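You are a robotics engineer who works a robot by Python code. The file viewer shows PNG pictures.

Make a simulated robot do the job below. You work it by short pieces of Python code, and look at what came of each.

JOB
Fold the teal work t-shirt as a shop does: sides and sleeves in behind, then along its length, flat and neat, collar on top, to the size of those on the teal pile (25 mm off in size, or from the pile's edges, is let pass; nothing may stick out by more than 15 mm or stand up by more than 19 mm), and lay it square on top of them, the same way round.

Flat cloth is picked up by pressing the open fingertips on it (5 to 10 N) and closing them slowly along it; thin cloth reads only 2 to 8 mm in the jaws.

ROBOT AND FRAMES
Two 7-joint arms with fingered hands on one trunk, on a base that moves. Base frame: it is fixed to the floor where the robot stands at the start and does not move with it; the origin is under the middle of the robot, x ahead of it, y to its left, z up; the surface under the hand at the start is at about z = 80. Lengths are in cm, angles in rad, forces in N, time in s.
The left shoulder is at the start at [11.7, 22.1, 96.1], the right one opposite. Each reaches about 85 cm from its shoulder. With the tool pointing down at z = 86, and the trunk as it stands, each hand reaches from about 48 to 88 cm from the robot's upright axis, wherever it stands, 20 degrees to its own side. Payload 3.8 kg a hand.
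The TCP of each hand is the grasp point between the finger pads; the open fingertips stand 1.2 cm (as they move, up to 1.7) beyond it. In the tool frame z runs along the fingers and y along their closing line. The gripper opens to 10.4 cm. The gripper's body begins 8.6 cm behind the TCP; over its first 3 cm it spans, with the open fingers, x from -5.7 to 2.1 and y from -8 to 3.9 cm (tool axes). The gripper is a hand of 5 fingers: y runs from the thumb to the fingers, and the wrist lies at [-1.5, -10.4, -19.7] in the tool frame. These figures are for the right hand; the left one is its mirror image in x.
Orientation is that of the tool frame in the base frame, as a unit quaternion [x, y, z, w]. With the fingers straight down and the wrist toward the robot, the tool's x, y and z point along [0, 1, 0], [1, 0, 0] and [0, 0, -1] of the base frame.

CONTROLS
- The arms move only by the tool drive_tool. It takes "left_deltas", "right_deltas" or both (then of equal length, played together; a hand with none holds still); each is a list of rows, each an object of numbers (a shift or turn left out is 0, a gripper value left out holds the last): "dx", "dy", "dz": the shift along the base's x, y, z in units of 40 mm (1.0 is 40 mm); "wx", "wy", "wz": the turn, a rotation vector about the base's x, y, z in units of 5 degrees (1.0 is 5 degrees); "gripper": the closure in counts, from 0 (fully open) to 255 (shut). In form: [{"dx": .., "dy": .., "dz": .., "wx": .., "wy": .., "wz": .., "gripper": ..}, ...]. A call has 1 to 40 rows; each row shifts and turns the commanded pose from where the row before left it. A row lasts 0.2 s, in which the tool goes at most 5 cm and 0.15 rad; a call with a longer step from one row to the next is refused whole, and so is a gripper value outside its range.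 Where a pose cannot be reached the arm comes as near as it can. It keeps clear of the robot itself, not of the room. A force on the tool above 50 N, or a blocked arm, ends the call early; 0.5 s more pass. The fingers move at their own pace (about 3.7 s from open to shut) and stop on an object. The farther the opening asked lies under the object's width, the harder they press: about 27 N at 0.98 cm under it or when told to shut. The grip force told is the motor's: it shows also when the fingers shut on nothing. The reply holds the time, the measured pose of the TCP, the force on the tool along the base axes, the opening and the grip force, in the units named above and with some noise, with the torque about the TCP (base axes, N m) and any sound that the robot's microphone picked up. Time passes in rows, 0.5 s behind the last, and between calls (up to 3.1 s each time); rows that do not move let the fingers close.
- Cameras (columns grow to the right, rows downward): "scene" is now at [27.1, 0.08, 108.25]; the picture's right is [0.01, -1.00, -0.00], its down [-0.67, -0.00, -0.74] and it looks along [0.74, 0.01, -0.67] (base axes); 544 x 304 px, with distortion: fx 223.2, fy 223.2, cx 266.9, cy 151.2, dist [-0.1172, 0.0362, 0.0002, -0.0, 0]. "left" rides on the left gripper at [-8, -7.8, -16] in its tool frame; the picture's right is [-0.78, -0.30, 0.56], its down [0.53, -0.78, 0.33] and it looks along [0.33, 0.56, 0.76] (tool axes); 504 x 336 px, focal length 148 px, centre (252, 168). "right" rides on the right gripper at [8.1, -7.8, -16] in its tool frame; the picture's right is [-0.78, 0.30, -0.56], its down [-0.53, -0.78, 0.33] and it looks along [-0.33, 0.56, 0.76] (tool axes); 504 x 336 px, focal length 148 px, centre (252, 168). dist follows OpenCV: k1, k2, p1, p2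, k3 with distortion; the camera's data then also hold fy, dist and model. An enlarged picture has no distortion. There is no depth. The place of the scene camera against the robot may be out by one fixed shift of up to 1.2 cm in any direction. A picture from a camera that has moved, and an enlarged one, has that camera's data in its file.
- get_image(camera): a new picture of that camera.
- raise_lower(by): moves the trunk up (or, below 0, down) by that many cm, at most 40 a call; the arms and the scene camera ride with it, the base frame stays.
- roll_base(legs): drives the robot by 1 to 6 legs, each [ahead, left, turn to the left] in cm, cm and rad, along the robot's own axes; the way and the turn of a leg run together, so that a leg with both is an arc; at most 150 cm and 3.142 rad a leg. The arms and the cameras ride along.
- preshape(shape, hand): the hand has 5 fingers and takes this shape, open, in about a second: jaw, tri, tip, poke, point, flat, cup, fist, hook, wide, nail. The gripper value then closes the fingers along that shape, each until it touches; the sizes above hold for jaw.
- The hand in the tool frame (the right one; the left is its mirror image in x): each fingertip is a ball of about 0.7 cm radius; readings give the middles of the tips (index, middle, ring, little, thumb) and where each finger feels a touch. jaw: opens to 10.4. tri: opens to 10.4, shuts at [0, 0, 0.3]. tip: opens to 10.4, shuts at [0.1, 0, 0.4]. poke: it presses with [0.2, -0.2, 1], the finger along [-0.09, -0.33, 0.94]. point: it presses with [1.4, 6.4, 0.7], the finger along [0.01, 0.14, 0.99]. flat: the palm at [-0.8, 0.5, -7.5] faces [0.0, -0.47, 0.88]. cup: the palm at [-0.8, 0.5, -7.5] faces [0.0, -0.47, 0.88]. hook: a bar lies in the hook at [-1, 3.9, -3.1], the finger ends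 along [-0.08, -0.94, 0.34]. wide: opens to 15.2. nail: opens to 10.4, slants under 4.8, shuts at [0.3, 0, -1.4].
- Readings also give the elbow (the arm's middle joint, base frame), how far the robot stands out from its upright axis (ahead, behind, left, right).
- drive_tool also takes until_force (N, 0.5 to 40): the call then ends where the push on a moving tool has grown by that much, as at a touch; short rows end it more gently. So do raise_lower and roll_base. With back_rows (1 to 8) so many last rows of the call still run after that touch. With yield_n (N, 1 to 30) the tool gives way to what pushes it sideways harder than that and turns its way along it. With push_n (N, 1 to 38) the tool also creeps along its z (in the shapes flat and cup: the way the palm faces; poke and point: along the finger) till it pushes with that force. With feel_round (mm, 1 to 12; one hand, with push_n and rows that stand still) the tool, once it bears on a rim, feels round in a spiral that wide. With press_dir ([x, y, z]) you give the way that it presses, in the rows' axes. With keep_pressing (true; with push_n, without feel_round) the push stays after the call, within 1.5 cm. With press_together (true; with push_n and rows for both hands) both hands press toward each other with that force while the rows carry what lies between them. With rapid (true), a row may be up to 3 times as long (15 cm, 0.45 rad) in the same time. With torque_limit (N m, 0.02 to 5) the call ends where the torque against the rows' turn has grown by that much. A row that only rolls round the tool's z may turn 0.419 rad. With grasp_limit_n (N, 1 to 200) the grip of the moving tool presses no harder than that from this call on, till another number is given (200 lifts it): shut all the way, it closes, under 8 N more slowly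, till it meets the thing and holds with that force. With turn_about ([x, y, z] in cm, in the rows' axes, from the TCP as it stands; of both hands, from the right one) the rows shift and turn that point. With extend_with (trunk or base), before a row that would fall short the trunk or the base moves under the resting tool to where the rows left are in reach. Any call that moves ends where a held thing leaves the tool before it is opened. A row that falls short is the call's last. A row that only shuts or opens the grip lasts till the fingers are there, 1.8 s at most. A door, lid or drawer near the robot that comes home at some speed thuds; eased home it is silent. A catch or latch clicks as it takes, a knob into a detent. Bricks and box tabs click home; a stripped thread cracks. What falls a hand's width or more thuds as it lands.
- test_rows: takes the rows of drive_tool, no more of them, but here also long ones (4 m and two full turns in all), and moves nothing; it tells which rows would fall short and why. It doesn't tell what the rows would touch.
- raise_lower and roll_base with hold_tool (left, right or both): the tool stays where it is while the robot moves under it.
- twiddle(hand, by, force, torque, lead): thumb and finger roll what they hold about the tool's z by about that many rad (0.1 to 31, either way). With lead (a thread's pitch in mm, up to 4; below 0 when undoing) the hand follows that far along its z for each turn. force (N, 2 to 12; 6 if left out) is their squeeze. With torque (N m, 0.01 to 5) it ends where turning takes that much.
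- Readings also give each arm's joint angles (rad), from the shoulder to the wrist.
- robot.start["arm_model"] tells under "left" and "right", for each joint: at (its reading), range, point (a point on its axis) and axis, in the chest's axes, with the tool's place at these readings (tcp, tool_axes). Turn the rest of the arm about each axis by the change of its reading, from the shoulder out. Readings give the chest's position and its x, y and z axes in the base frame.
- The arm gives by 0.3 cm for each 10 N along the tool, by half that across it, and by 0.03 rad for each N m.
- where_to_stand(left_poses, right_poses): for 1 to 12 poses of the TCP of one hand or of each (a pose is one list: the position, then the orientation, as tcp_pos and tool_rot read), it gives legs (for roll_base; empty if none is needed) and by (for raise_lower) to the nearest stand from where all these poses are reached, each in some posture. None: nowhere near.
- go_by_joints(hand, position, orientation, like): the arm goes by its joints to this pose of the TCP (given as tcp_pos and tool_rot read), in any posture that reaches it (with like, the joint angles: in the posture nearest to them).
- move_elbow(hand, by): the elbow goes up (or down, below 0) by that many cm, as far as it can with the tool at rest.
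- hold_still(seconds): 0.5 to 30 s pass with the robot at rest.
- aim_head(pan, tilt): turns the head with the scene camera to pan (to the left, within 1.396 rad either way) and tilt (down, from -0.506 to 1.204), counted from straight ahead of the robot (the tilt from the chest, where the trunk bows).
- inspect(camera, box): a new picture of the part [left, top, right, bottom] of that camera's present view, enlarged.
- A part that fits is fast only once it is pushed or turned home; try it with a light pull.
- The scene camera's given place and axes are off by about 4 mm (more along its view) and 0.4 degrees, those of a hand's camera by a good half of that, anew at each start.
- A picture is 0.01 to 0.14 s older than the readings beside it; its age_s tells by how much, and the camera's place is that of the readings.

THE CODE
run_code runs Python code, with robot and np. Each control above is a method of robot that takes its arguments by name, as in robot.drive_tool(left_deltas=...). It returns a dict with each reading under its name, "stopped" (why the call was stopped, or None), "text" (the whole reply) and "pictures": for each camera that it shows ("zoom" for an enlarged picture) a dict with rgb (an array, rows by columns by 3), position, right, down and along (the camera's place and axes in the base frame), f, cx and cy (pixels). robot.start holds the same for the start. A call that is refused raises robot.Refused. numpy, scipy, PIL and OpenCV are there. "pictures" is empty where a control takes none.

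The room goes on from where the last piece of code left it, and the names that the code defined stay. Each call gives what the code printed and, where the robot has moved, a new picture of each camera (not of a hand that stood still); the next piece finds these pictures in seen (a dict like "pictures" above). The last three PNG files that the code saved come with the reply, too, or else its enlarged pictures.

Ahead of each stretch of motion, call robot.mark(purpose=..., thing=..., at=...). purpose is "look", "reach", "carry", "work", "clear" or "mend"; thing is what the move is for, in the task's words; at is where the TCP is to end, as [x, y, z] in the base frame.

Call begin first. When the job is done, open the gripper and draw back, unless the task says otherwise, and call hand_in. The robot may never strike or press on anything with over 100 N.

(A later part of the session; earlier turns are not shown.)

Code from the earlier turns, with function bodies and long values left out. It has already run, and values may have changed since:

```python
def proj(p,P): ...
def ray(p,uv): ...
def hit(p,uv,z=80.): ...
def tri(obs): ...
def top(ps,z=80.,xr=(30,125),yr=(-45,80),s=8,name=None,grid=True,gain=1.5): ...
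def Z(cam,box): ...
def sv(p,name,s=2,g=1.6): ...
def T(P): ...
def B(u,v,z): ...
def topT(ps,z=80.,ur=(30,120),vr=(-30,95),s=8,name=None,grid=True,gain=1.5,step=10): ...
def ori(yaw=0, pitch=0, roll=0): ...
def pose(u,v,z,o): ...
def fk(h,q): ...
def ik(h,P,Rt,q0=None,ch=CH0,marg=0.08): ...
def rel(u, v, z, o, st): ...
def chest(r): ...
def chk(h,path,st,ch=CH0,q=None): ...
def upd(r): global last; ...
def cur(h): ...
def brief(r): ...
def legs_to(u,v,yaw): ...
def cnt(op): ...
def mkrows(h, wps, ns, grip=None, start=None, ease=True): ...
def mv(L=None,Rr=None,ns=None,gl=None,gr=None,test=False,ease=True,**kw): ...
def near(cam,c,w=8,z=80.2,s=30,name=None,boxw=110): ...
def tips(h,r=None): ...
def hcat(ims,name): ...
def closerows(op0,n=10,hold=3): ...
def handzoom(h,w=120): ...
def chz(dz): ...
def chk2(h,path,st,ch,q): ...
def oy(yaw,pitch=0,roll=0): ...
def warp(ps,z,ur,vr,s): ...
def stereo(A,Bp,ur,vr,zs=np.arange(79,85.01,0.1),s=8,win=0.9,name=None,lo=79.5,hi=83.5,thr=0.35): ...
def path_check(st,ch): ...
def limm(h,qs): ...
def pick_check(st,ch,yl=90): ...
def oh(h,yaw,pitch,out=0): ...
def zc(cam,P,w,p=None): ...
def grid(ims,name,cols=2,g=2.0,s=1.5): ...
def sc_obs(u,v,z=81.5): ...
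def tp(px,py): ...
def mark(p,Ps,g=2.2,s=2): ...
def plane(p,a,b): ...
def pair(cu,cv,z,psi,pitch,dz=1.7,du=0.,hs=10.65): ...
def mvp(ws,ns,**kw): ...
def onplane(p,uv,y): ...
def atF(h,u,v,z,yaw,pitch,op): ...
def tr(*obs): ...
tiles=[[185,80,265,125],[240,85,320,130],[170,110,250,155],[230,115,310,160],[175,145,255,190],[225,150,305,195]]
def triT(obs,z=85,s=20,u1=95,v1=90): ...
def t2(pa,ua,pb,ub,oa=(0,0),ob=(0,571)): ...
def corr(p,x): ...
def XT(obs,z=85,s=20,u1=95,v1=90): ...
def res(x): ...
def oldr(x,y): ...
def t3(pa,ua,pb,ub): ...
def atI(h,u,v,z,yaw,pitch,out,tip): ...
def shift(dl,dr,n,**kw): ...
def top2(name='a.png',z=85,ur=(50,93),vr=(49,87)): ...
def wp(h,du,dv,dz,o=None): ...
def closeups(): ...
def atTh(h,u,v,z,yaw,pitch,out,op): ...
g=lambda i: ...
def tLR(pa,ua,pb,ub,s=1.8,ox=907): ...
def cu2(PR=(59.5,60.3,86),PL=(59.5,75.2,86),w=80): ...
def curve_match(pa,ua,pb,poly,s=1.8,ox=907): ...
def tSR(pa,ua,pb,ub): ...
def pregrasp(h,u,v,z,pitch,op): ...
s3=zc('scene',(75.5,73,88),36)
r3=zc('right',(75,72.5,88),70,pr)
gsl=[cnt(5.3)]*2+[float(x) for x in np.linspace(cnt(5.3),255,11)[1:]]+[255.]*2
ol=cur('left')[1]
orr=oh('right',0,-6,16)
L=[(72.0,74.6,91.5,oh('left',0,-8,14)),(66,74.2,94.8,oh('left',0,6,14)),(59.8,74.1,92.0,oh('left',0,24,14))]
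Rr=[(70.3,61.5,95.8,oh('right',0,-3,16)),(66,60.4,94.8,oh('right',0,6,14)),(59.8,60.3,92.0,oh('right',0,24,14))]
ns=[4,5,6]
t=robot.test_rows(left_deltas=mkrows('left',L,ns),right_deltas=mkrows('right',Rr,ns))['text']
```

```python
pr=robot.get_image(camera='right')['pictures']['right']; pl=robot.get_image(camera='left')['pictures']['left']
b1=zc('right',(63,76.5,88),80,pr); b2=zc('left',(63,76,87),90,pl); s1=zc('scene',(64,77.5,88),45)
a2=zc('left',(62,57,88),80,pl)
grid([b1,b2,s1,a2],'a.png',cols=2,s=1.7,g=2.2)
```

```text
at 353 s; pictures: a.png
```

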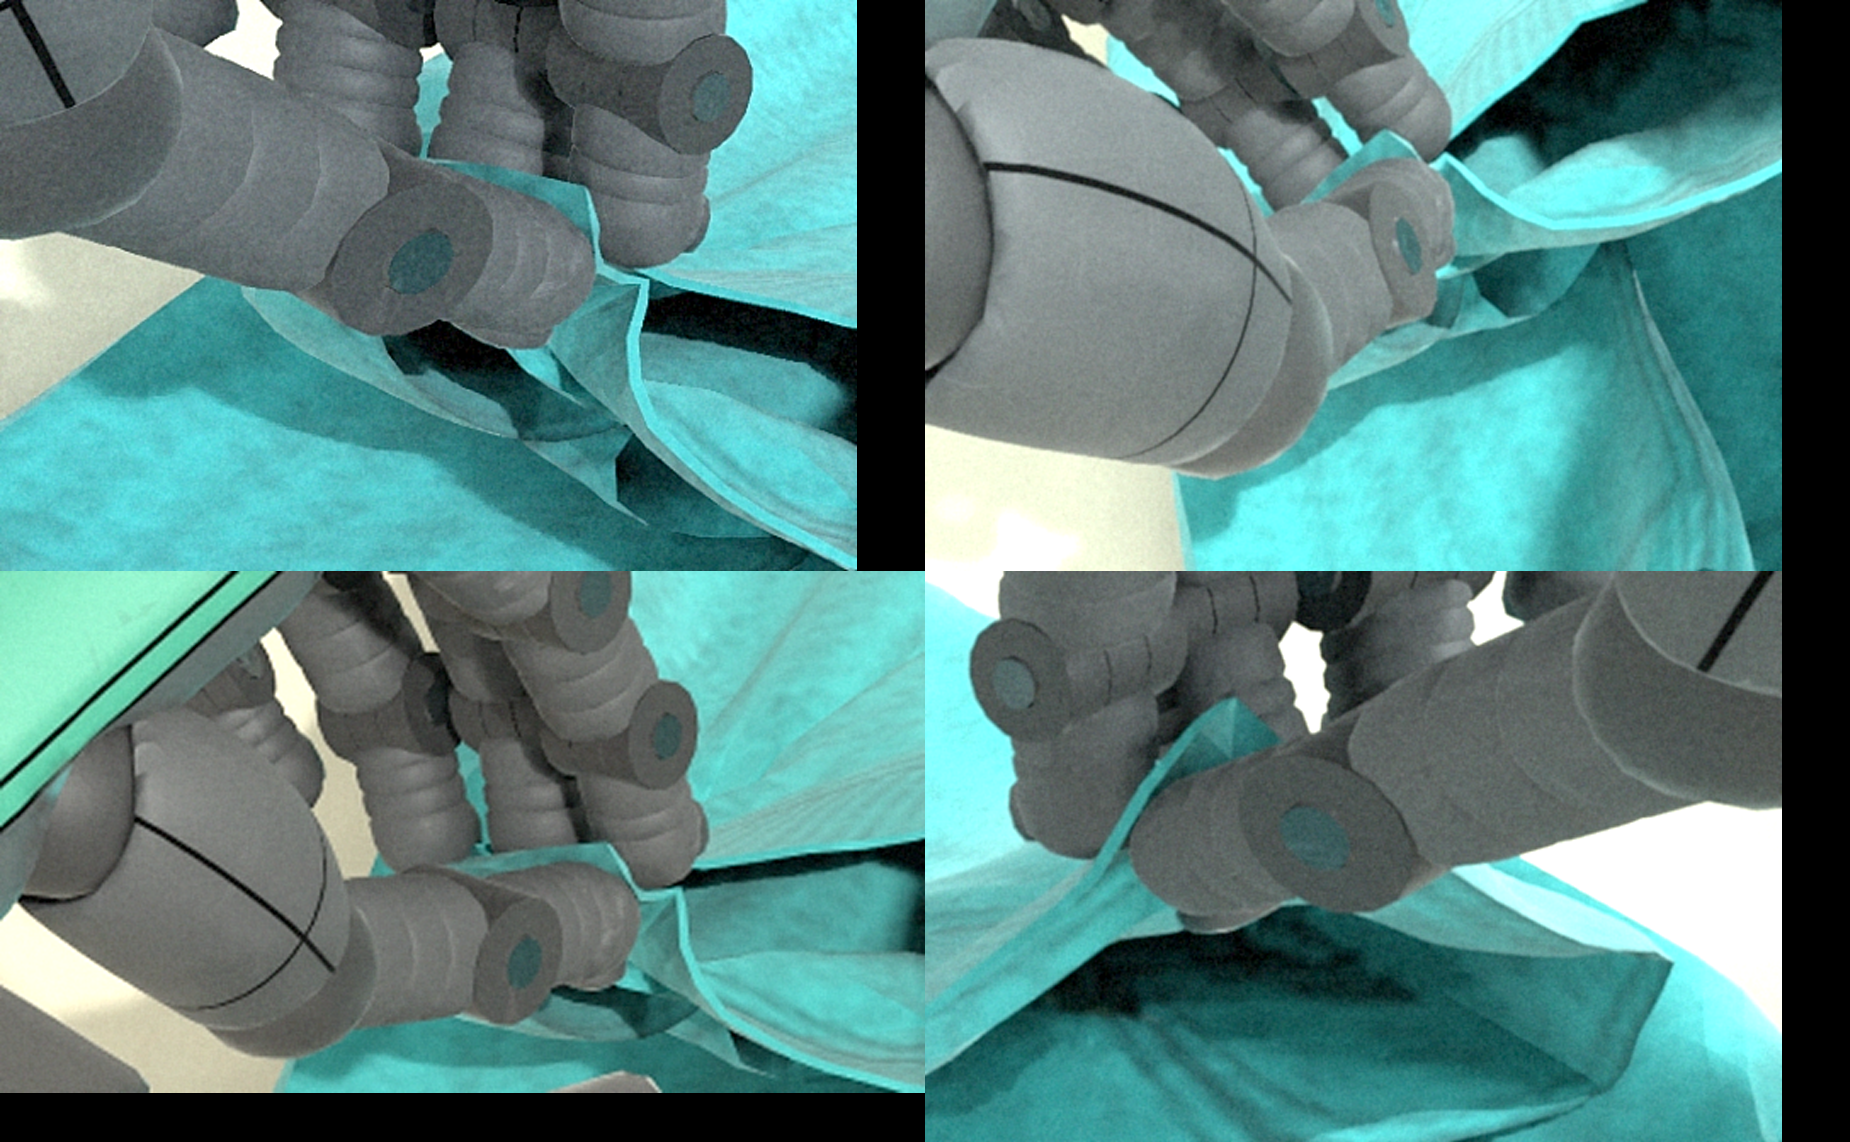

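```python
print([T(hit(b1,np.array((245,290))/1.7,z)).round(1).tolist() for z in (85,86.5,88)],[T(hit(b1,np.array((645,525))/1.7,z)).round(1).tolist() for z in (84,85,86)])
L=[(56.2,74.4,91.0,oh('left',0,36,14))]; Rr=[(56.2,60.2,91.0,oh('right',0,36,14))]
ns=[8]
t=robot.test_rows(left_deltas=mkrows('left',L,ns),right_deltas=mkrows('right',Rr,ns))['text']; print(t.split('\n')[0])
if t.startswith('every row'):
    robot.mark(purpose='work',thing='lay the collar of the teal work t-shirt forward',at=B(*L[-1][:3]).tolist())
    r=mv(L,Rr,ns)
    p=Z('scene',[160,75,330,195]); sv(p,'ov.png',g=1.9)
    w1=Z('right',[30,80,330,280]); w2=Z('left',[174,80,474,280]); grid([w1,w2],'b.png',cols=2,s=1.8,g=1.9)
    SCs,q=top2(z=85)
```

```text
[[64.4, 80.3, 85.0], [63.0, 79.1, 86.5], [61.6, 77.9, 88.0]] [[64.3, 73.9, 84.0], [63.4, 73.4, 85.0], [62.5, 73.0, 86.0]]
every row is in reach
t 355.5 stopped None stand [13.31 46.32] 14.1
  left [56.18 74.37 91.01] z [ 0.57 -0.24 -0.79] y [ 0.81 -0.    0.59] F [0.2, -0.4, 0.1] open 0.44 grip 14.0 elb [ 12.31  97.04 114.9 ]
  right [56.21 60.14 90.97] z [ 0.57  0.24 -0.79] y [ 0.81 -0.    0.59] F [-0.9, 0.4, 0.3] open 0.44 grip 14.0 elb [ 46.39  22.83 105.31]
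  | left joints allow a turn about the tool's z of: [0.349, -2.618]
  | right joints allow a turn about the tool's z of: [1.222, -6.283]
  | stops so far: 1
at 355 s; pictures: scene, right, left, ov.png, b.png, a.png
```

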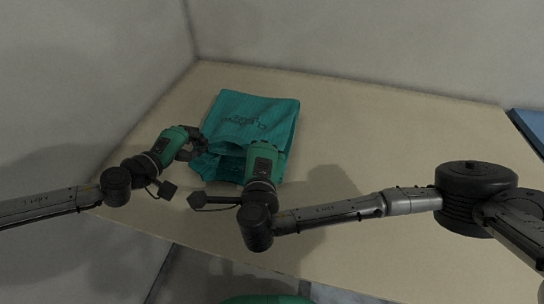

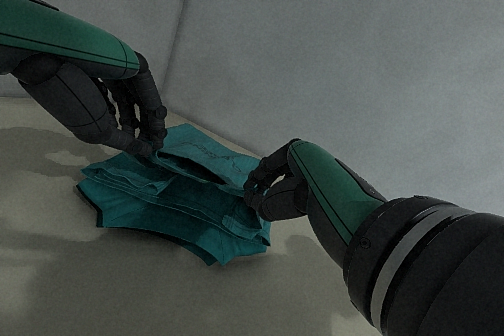

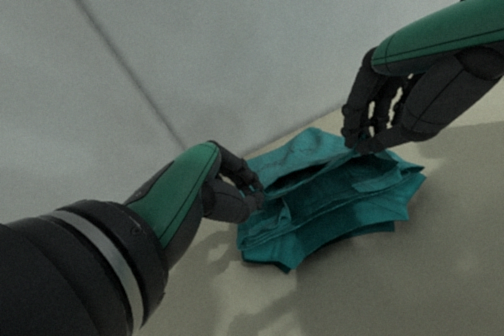

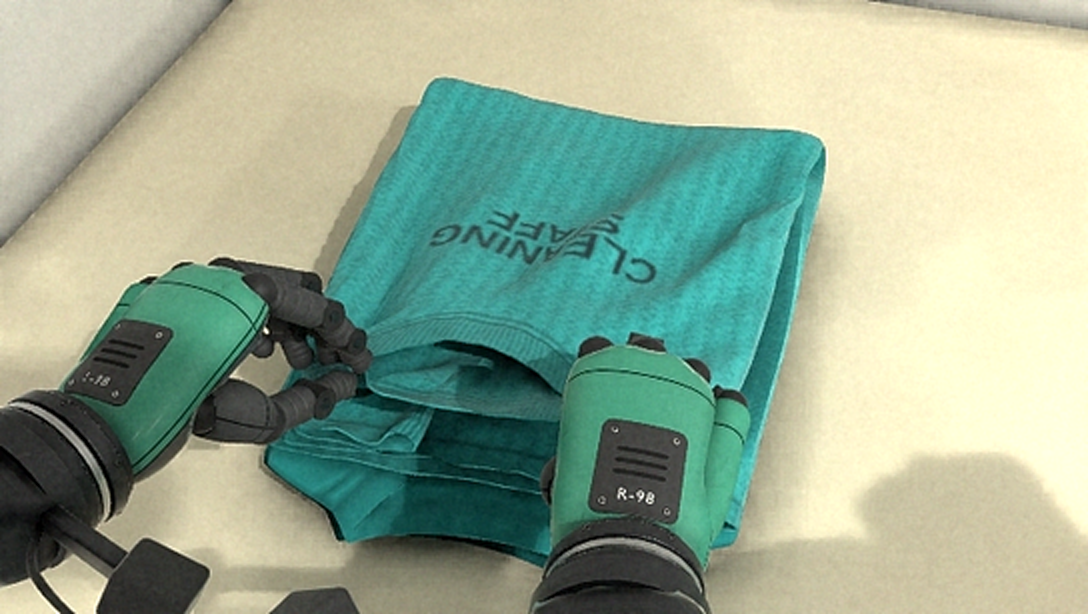

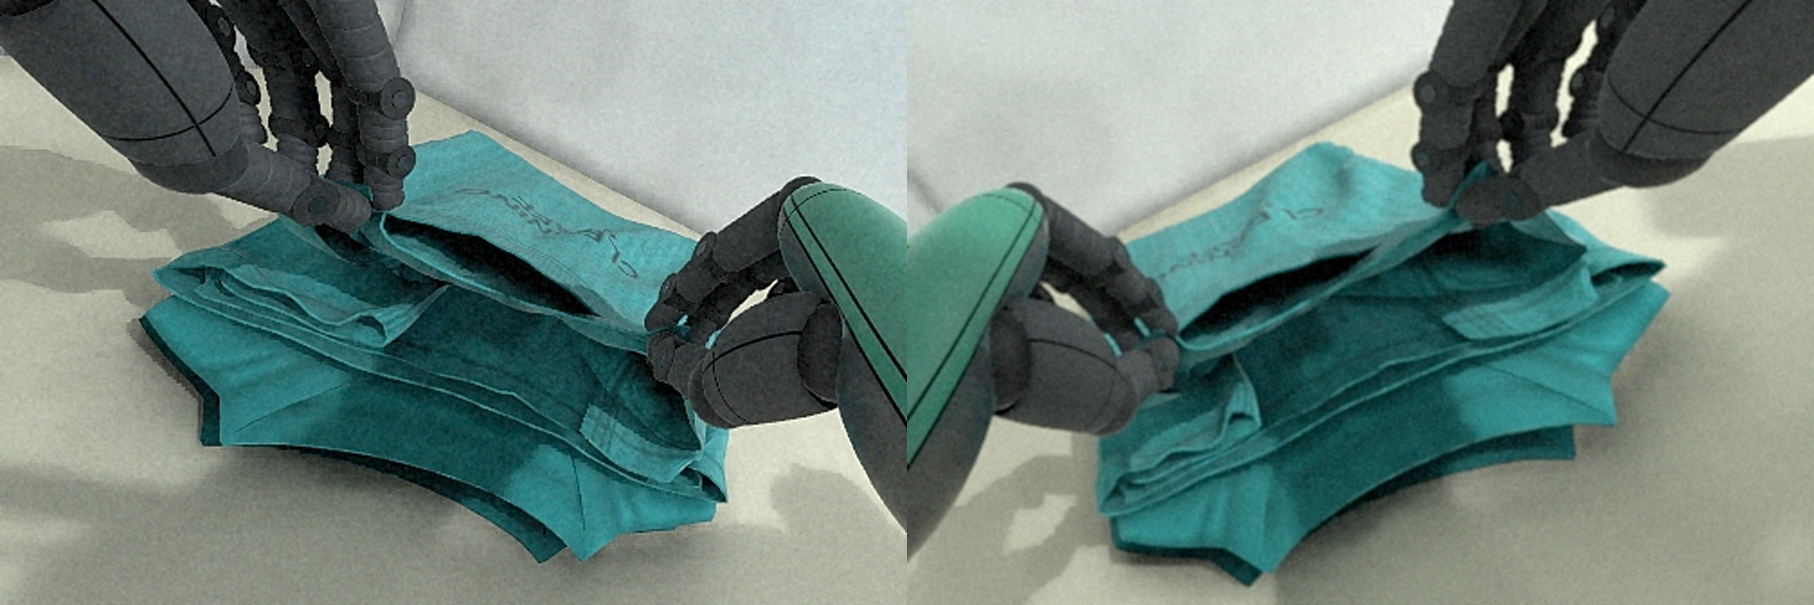

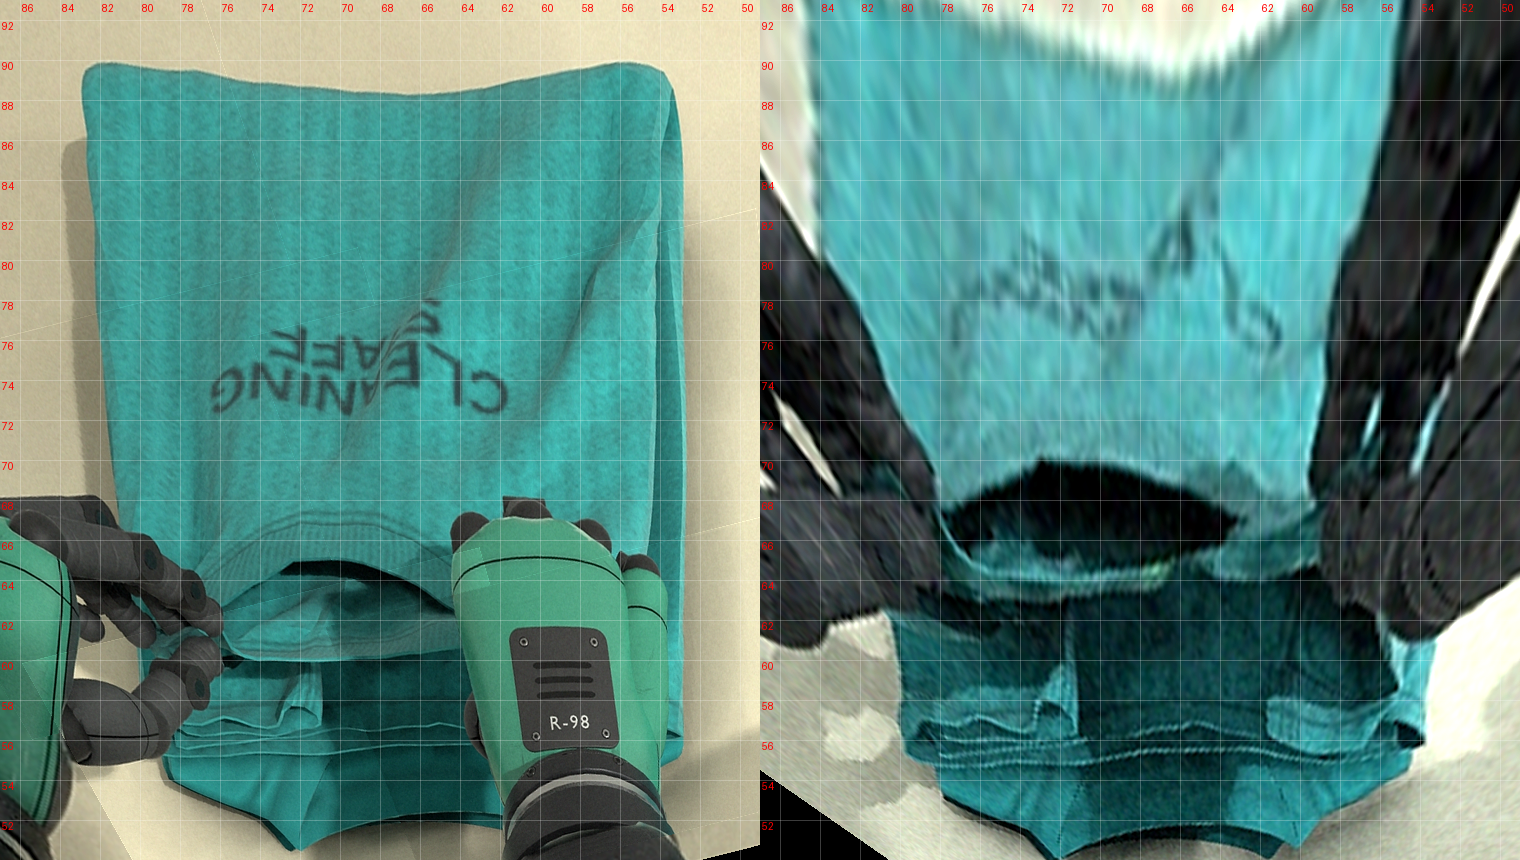

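```python
pr=robot.get_image(camera='right')['pictures']['right']; pl=robot.get_image(camera='left')['pictures']['left']
b1=zc('right',(61.5,76,86.5),75,pr); b2=zc('left',(61,73.5,86),100,pl); s1=zc('scene',(62,77,87),45)
a2=zc('left',(60,58,86.5),80,pl)
grid([b1,b2,s1,a2],'a.png',cols=2,s=1.7,g=2.3)
f1=zc('scene',(86,55,84.5),40); f2=zc('scene',(86,81,84.5),40); grid([f2,f1],'b.png',cols=2,s=1.6,g=1.9)
```

```text
at 355 s; pictures: a.png, b.png
```

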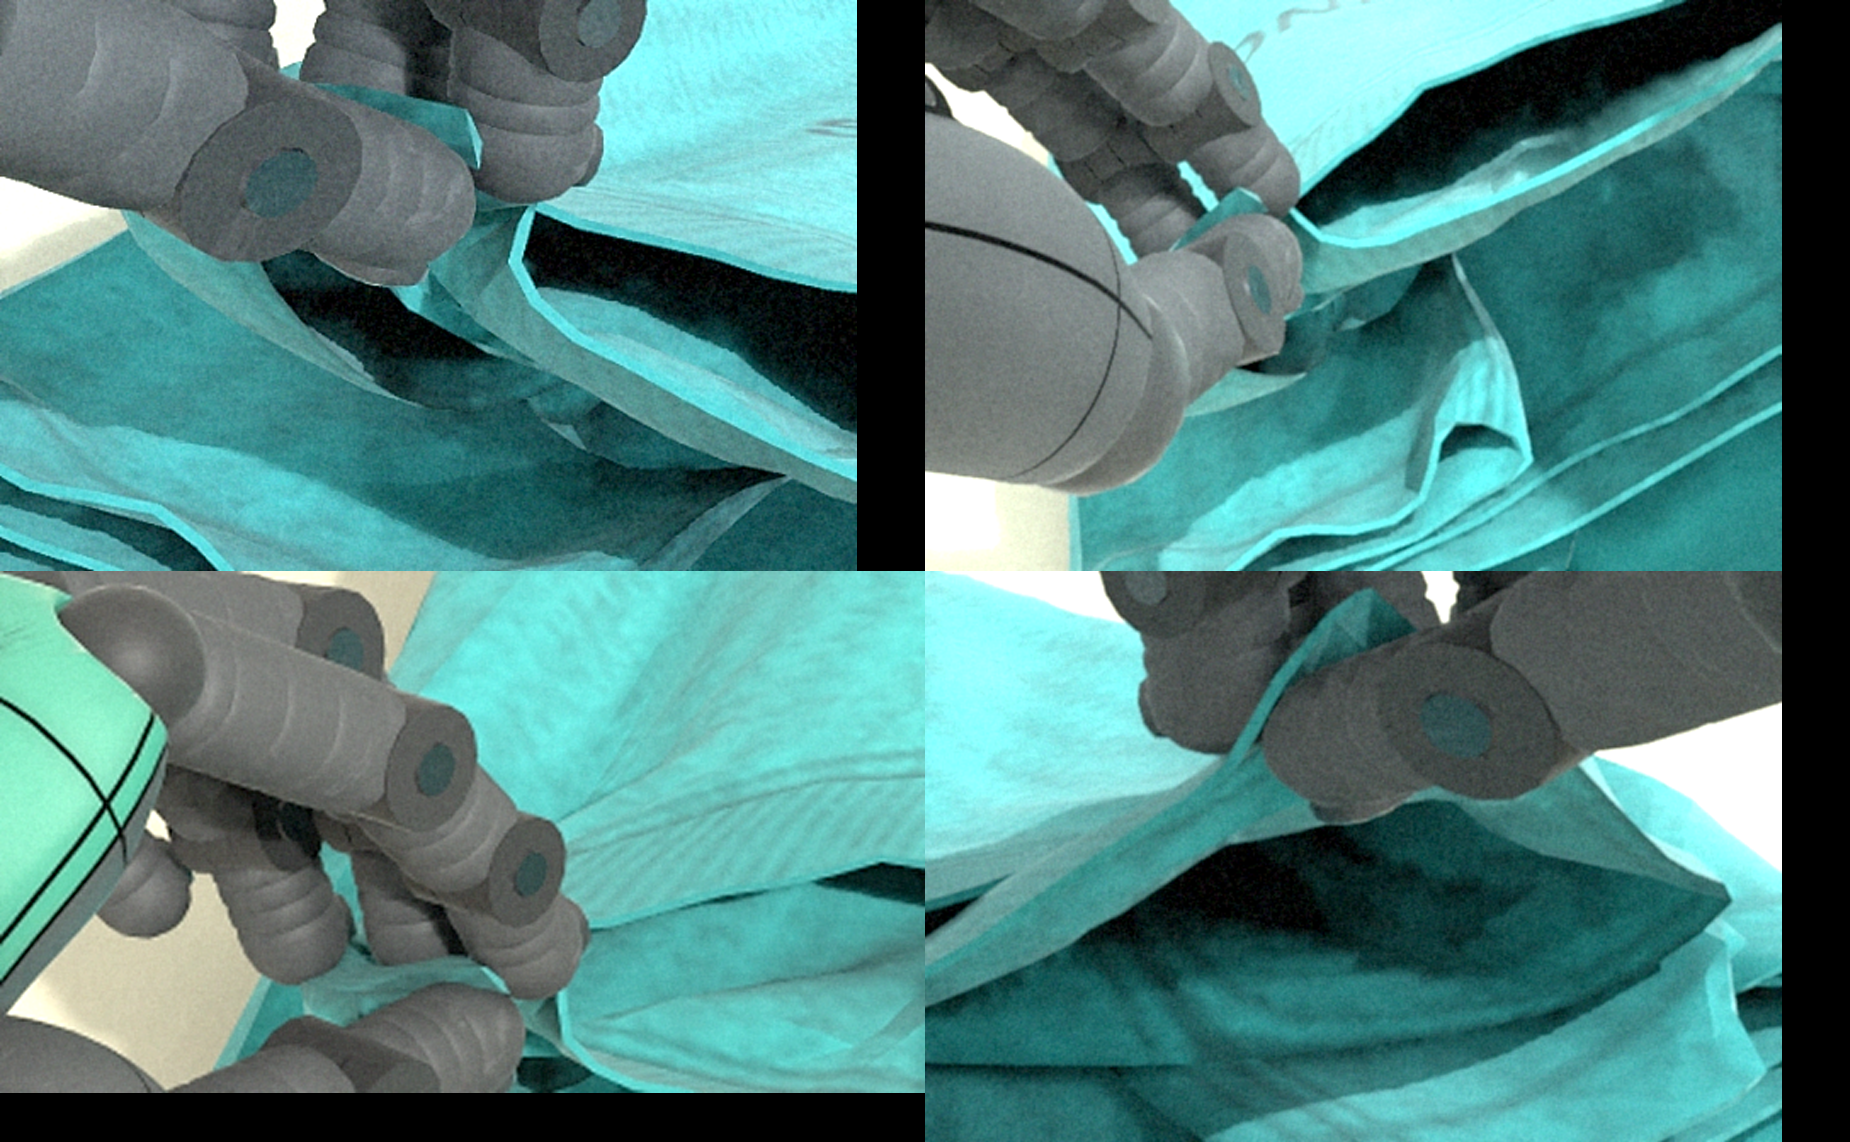

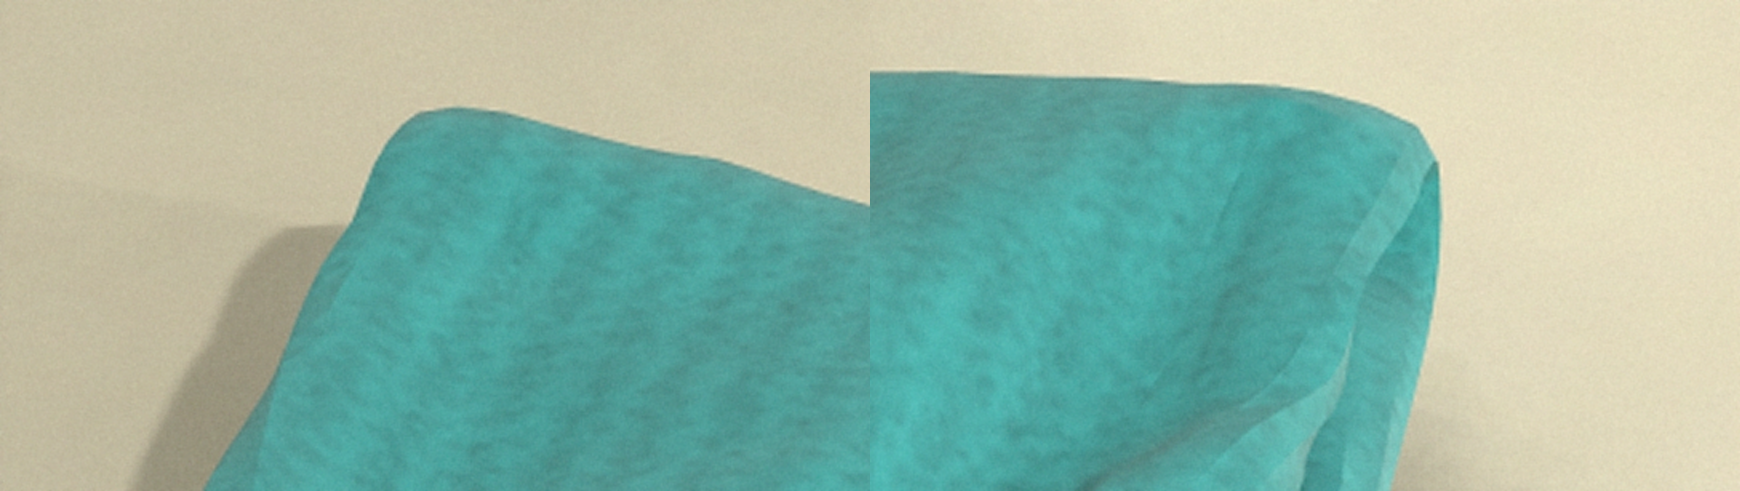

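```python
L=[(55.6,74.5,88.0,oh('left',0,42,14)),(55.5,74.5,85.6,oh('left',0,46,14))]; Rr=[(55.6,60.2,88.0,oh('right',0,42,14)),(55.5,60.2,85.6,oh('right',0,46,14))]
ns=[5,5]
t=robot.test_rows(left_deltas=mkrows('left',L,ns),right_deltas=mkrows('right',Rr,ns))['text']; print(t.split('\n')[0])
if t.startswith('every row'):
    robot.mark(purpose='work',thing='lay the collar of the teal work t-shirt forward',at=B(*L[-1][:3]).tolist())
    r=mv(L,Rr,ns)
    p=Z('scene',[160,75,330,195]); sv(p,'ov.png',g=1.9)
    w1=Z('right',[30,80,330,280]); w2=Z('left',[174,80,474,280]); grid([w1,w2],'b.png',cols=2,s=1.8,g=1.9)
    o=Z('scene',[150,70,340,200]); sc_=[Z('scene',b) for b in tiles]; topT([o]+sc_,z=85,ur=(48,93),vr=(48,88),s=22,step=2,gain=1.8,name='a.png')
```

```text
every row is in reach
t 358.0 stopped None stand [13.31 46.32] 14.1
  left [55.52 74.5  85.7 ] z [ 0.7  -0.24 -0.67] y [ 0.69 -0.01  0.72] F [-0.5, -0.5, 0.7] open 0.47 grip 14.2 elb [ 13.06  95.76 110.81]
  right [55.54 60.26 85.67] z [ 0.7   0.24 -0.67] y [ 0.69 -0.    0.72] F [-1.6, 0.6, 0.7] open 0.44 grip 13.7 elb [ 44.83  25.   102.9 ]
  | left joints allow a turn about the tool's z of: [1.745, -3.316]
  | right joints allow a turn about the tool's z of: [1.92, -2.443]
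  | stops so far: 1
at 358 s; pictures: scene, right, left, ov.png, b.png, a.png
```

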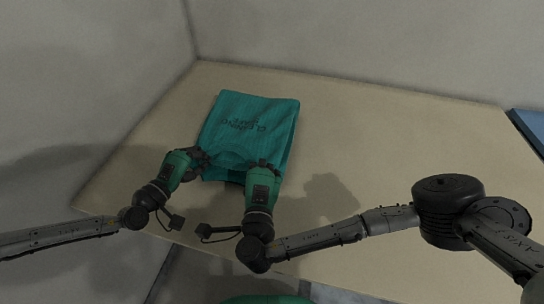

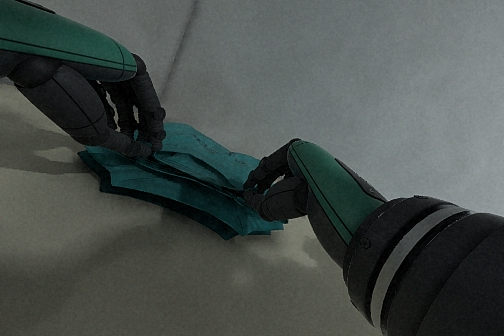

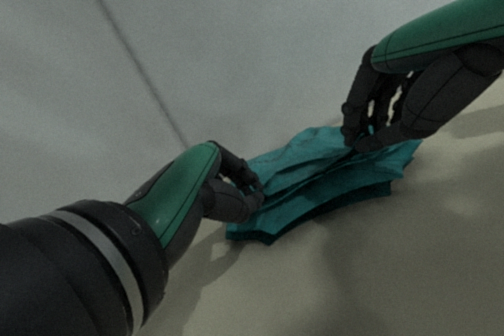

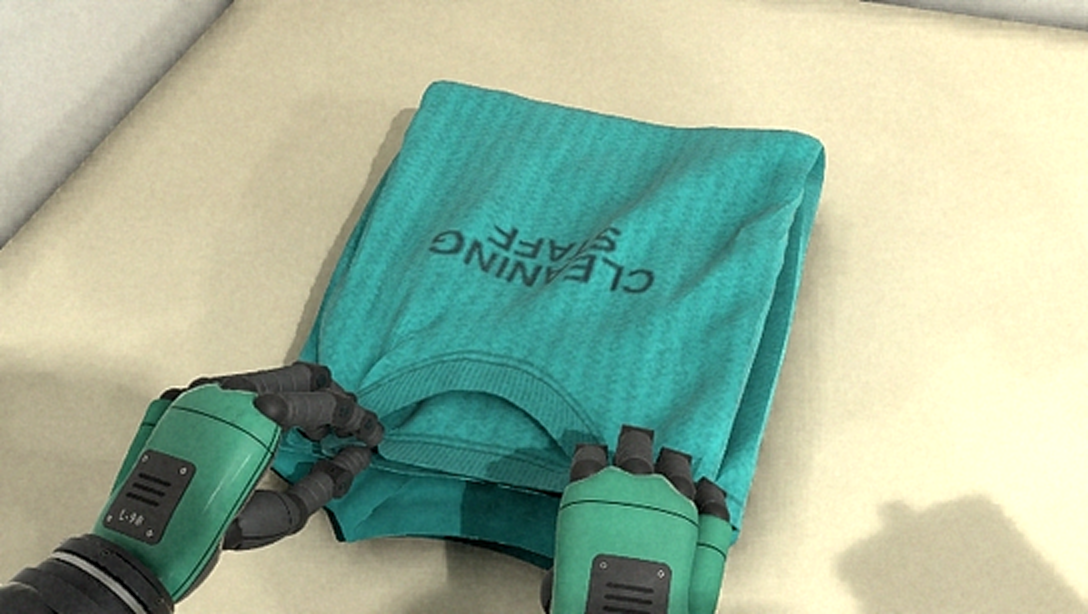

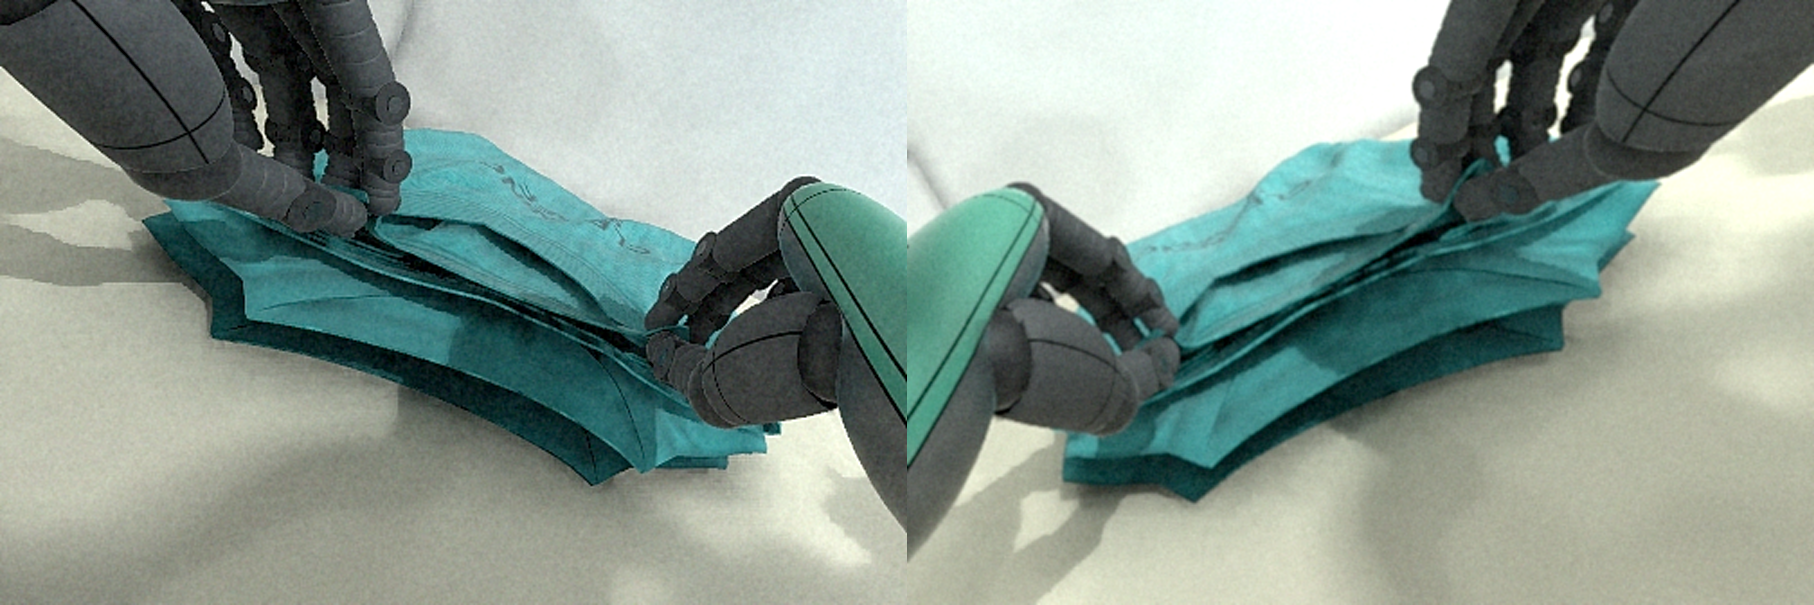

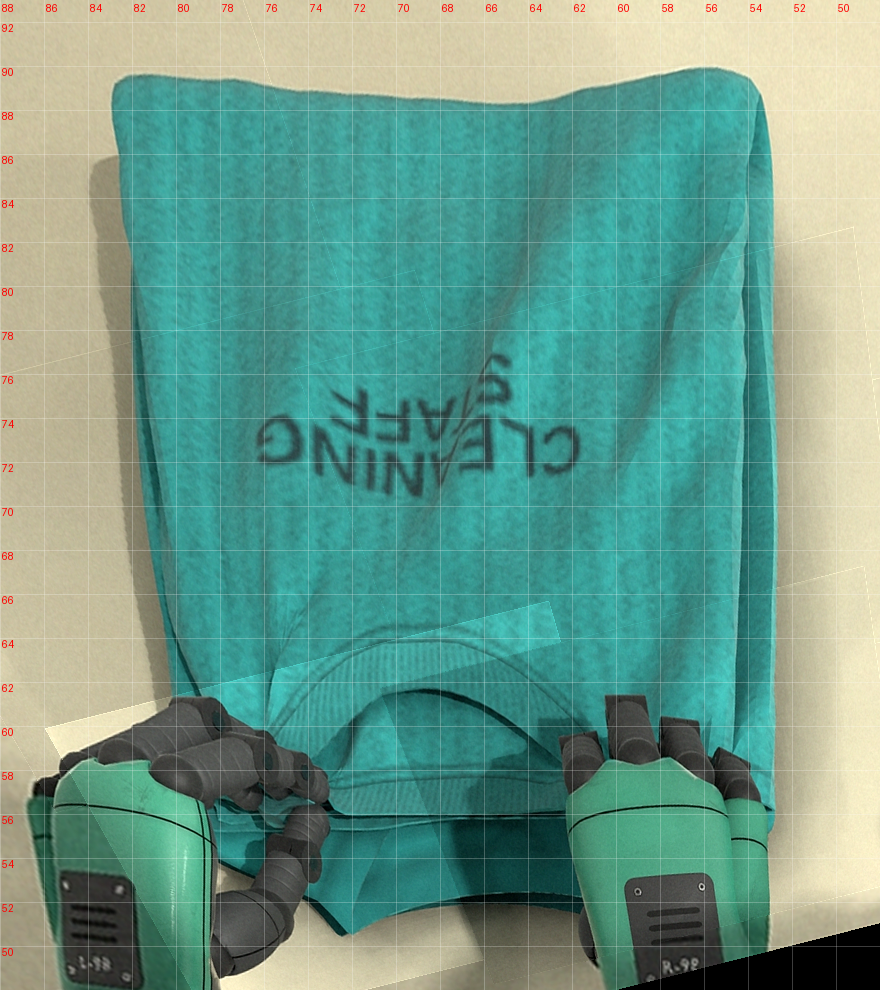

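```python
ol=oh('left',0,46,14); orr=oh('right',0,46,14)
L=[(55.3,75.5,85.2,ol)]; Rr=[(55.2,60.9,85.2,orr)]
robot.mark(purpose='work',thing='lay the collar of the teal work t-shirt forward',at=B(*L[-1][:3]).tolist())
r=mv(L,Rr,[4])
if not r['stopped']:
    L=[(55.3,75.5,85.2,ol),(51.2,75.5,85.3,ol),(49.8,76,90,oh('left',0,34,13))]; Rr=[(55.2,60.9,85.2,orr),(51.1,60.9,85.3,orr),(49.8,60.2,90,oh('right',0,34,13))]
    ns=[5,5,4]
    t=robot.test_rows(left_deltas=mkrows('left',L,ns),right_deltas=mkrows('right',Rr,ns))['text']; print(t.split('\n')[0])
    if t.startswith('every row'):
        robot.mark(purpose='clear',thing='collar of the teal work t-shirt',at=B(*L[-1][:3]).tolist())
        gs=[float(x) for x in np.linspace(255,cnt(2.6),6)[1:]]+[cnt(2.6)]*9
        r=mv(L,Rr,ns,gl=lambda i:gs[i],gr=lambda i:gs[i])
p=Z('scene',[160,75,330,195]); sv(p,'ov.png',g=1.9)
w1=Z('right',[30,80,330,280]); w2=Z('left',[174,80,474,280]); grid([w1,w2],'b.png',cols=2,s=1.8,g=1.9)
o=Z('scene',[150,70,340,200]); sc_=[Z('scene',b) for b in tiles]; topT([o]+sc_,z=85,ur=(48,93),vr=(48,88),s=22,step=2,gain=1.8,name='a.png')
```

```text
t 359.3 stopped None stand [13.31 46.32] 14.1
  left [55.37 75.49 85.14] z [ 0.7  -0.24 -0.68] y [0.7  0.   0.72] F [0.0, -0.7, 0.9] open 0.47 grip 13.9 elb [ 12.8   95.91 110.99]
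  right [55.24 60.89 85.22] z [ 0.7   0.24 -0.67] y [ 0.69 -0.    0.72] F [-1.3, 0.2, 0.6] open 0.44 grip 13.6 elb [ 44.56  25.67 102.59]
  | left joints allow a turn about the tool's z of: [1.571, -3.316]
  | right joints allow a turn about the tool's z of: [1.745, -2.443]
  | stops so far: 1
every row is in reach
t 363.6 stopped None stand [13.31 46.32] 14.1
  left [49.75 76.01 90.02] z [ 0.54 -0.23 -0.81] y [0.83 0.   0.56] F [0.0, 0.0, 0.0] open 2.65 grip 0.1 elb [  7.4   97.36 117.6 ]
  right [49.78 60.19 89.99] z [ 0.54  0.22 -0.81] y [ 0.83 -0.    0.56] F [-1.1, 0.6, 0.3] open 2.55 grip 0.1 elb [ 43.69  24.19 101.59]
  | left joints allow a turn about the tool's z of: [0.349, -2.443]
  | right joints allow a turn about the tool's z of: [1.047, -2.618]
  | stops so far: 1
at 364 s; pictures: scene, right, left, ov.png, b.png, a.png
```

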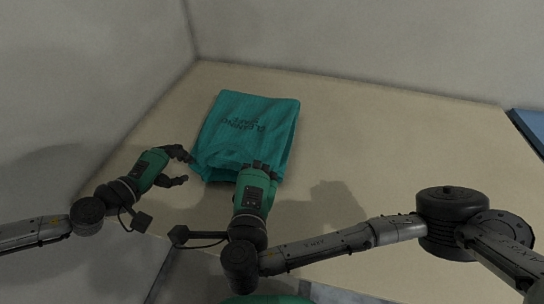

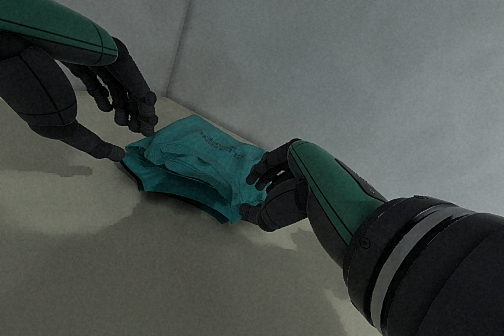

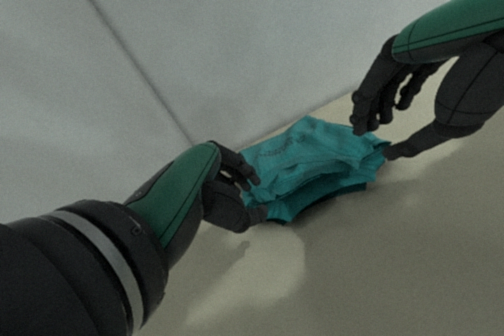

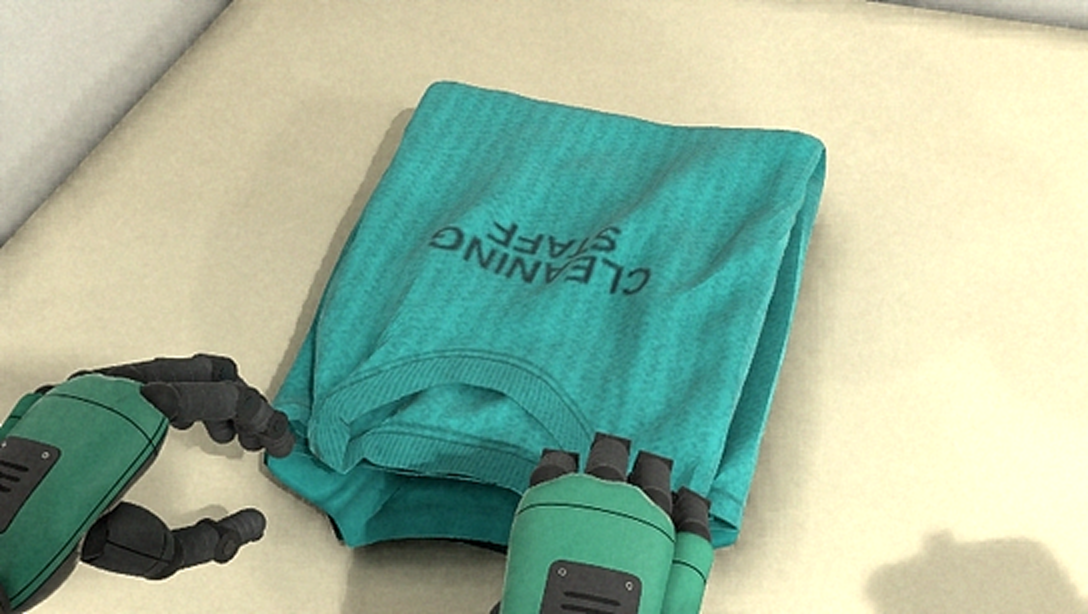

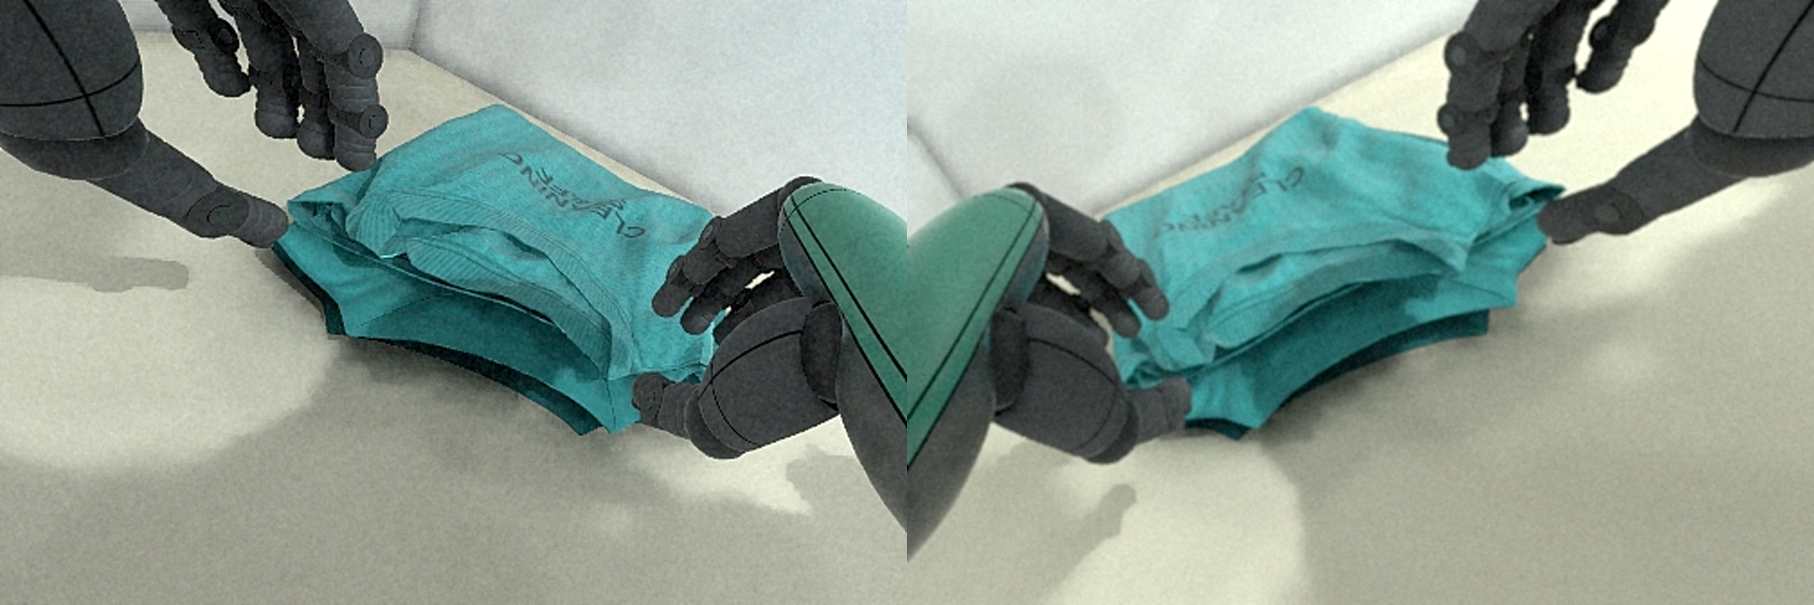

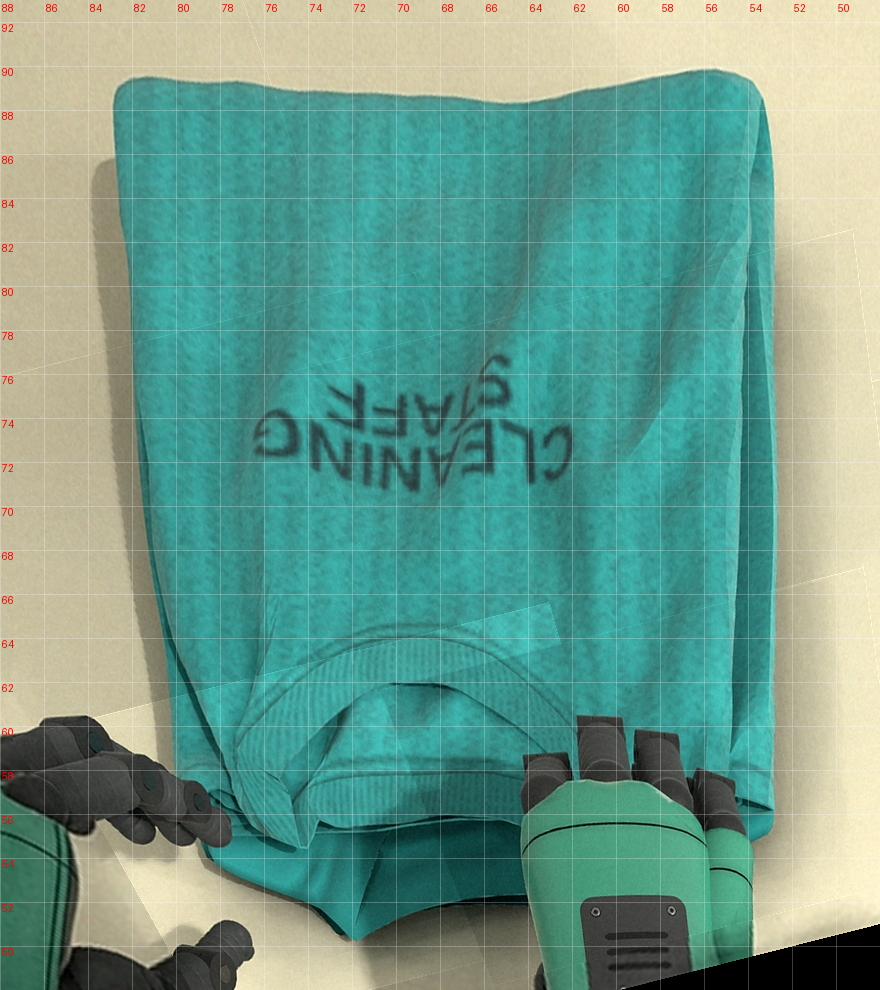

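```python
pr=robot.get_image(camera='right')['pictures']['right']; pl=robot.get_image(camera='left')['pictures']['left']
b1=zc('right',(59,77,85.3),55,pr); b2=zc('left',(59,76.5,85.3),65,pl); s1=zc('scene',(60,77,85.3),42); s2=zc('scene',(66,80,85.3),60)
grid([b1,b2,s1,s2],'a.png',cols=2,s=1.7,g=2.0)
```

```text
at 364 s; pictures: a.png
```

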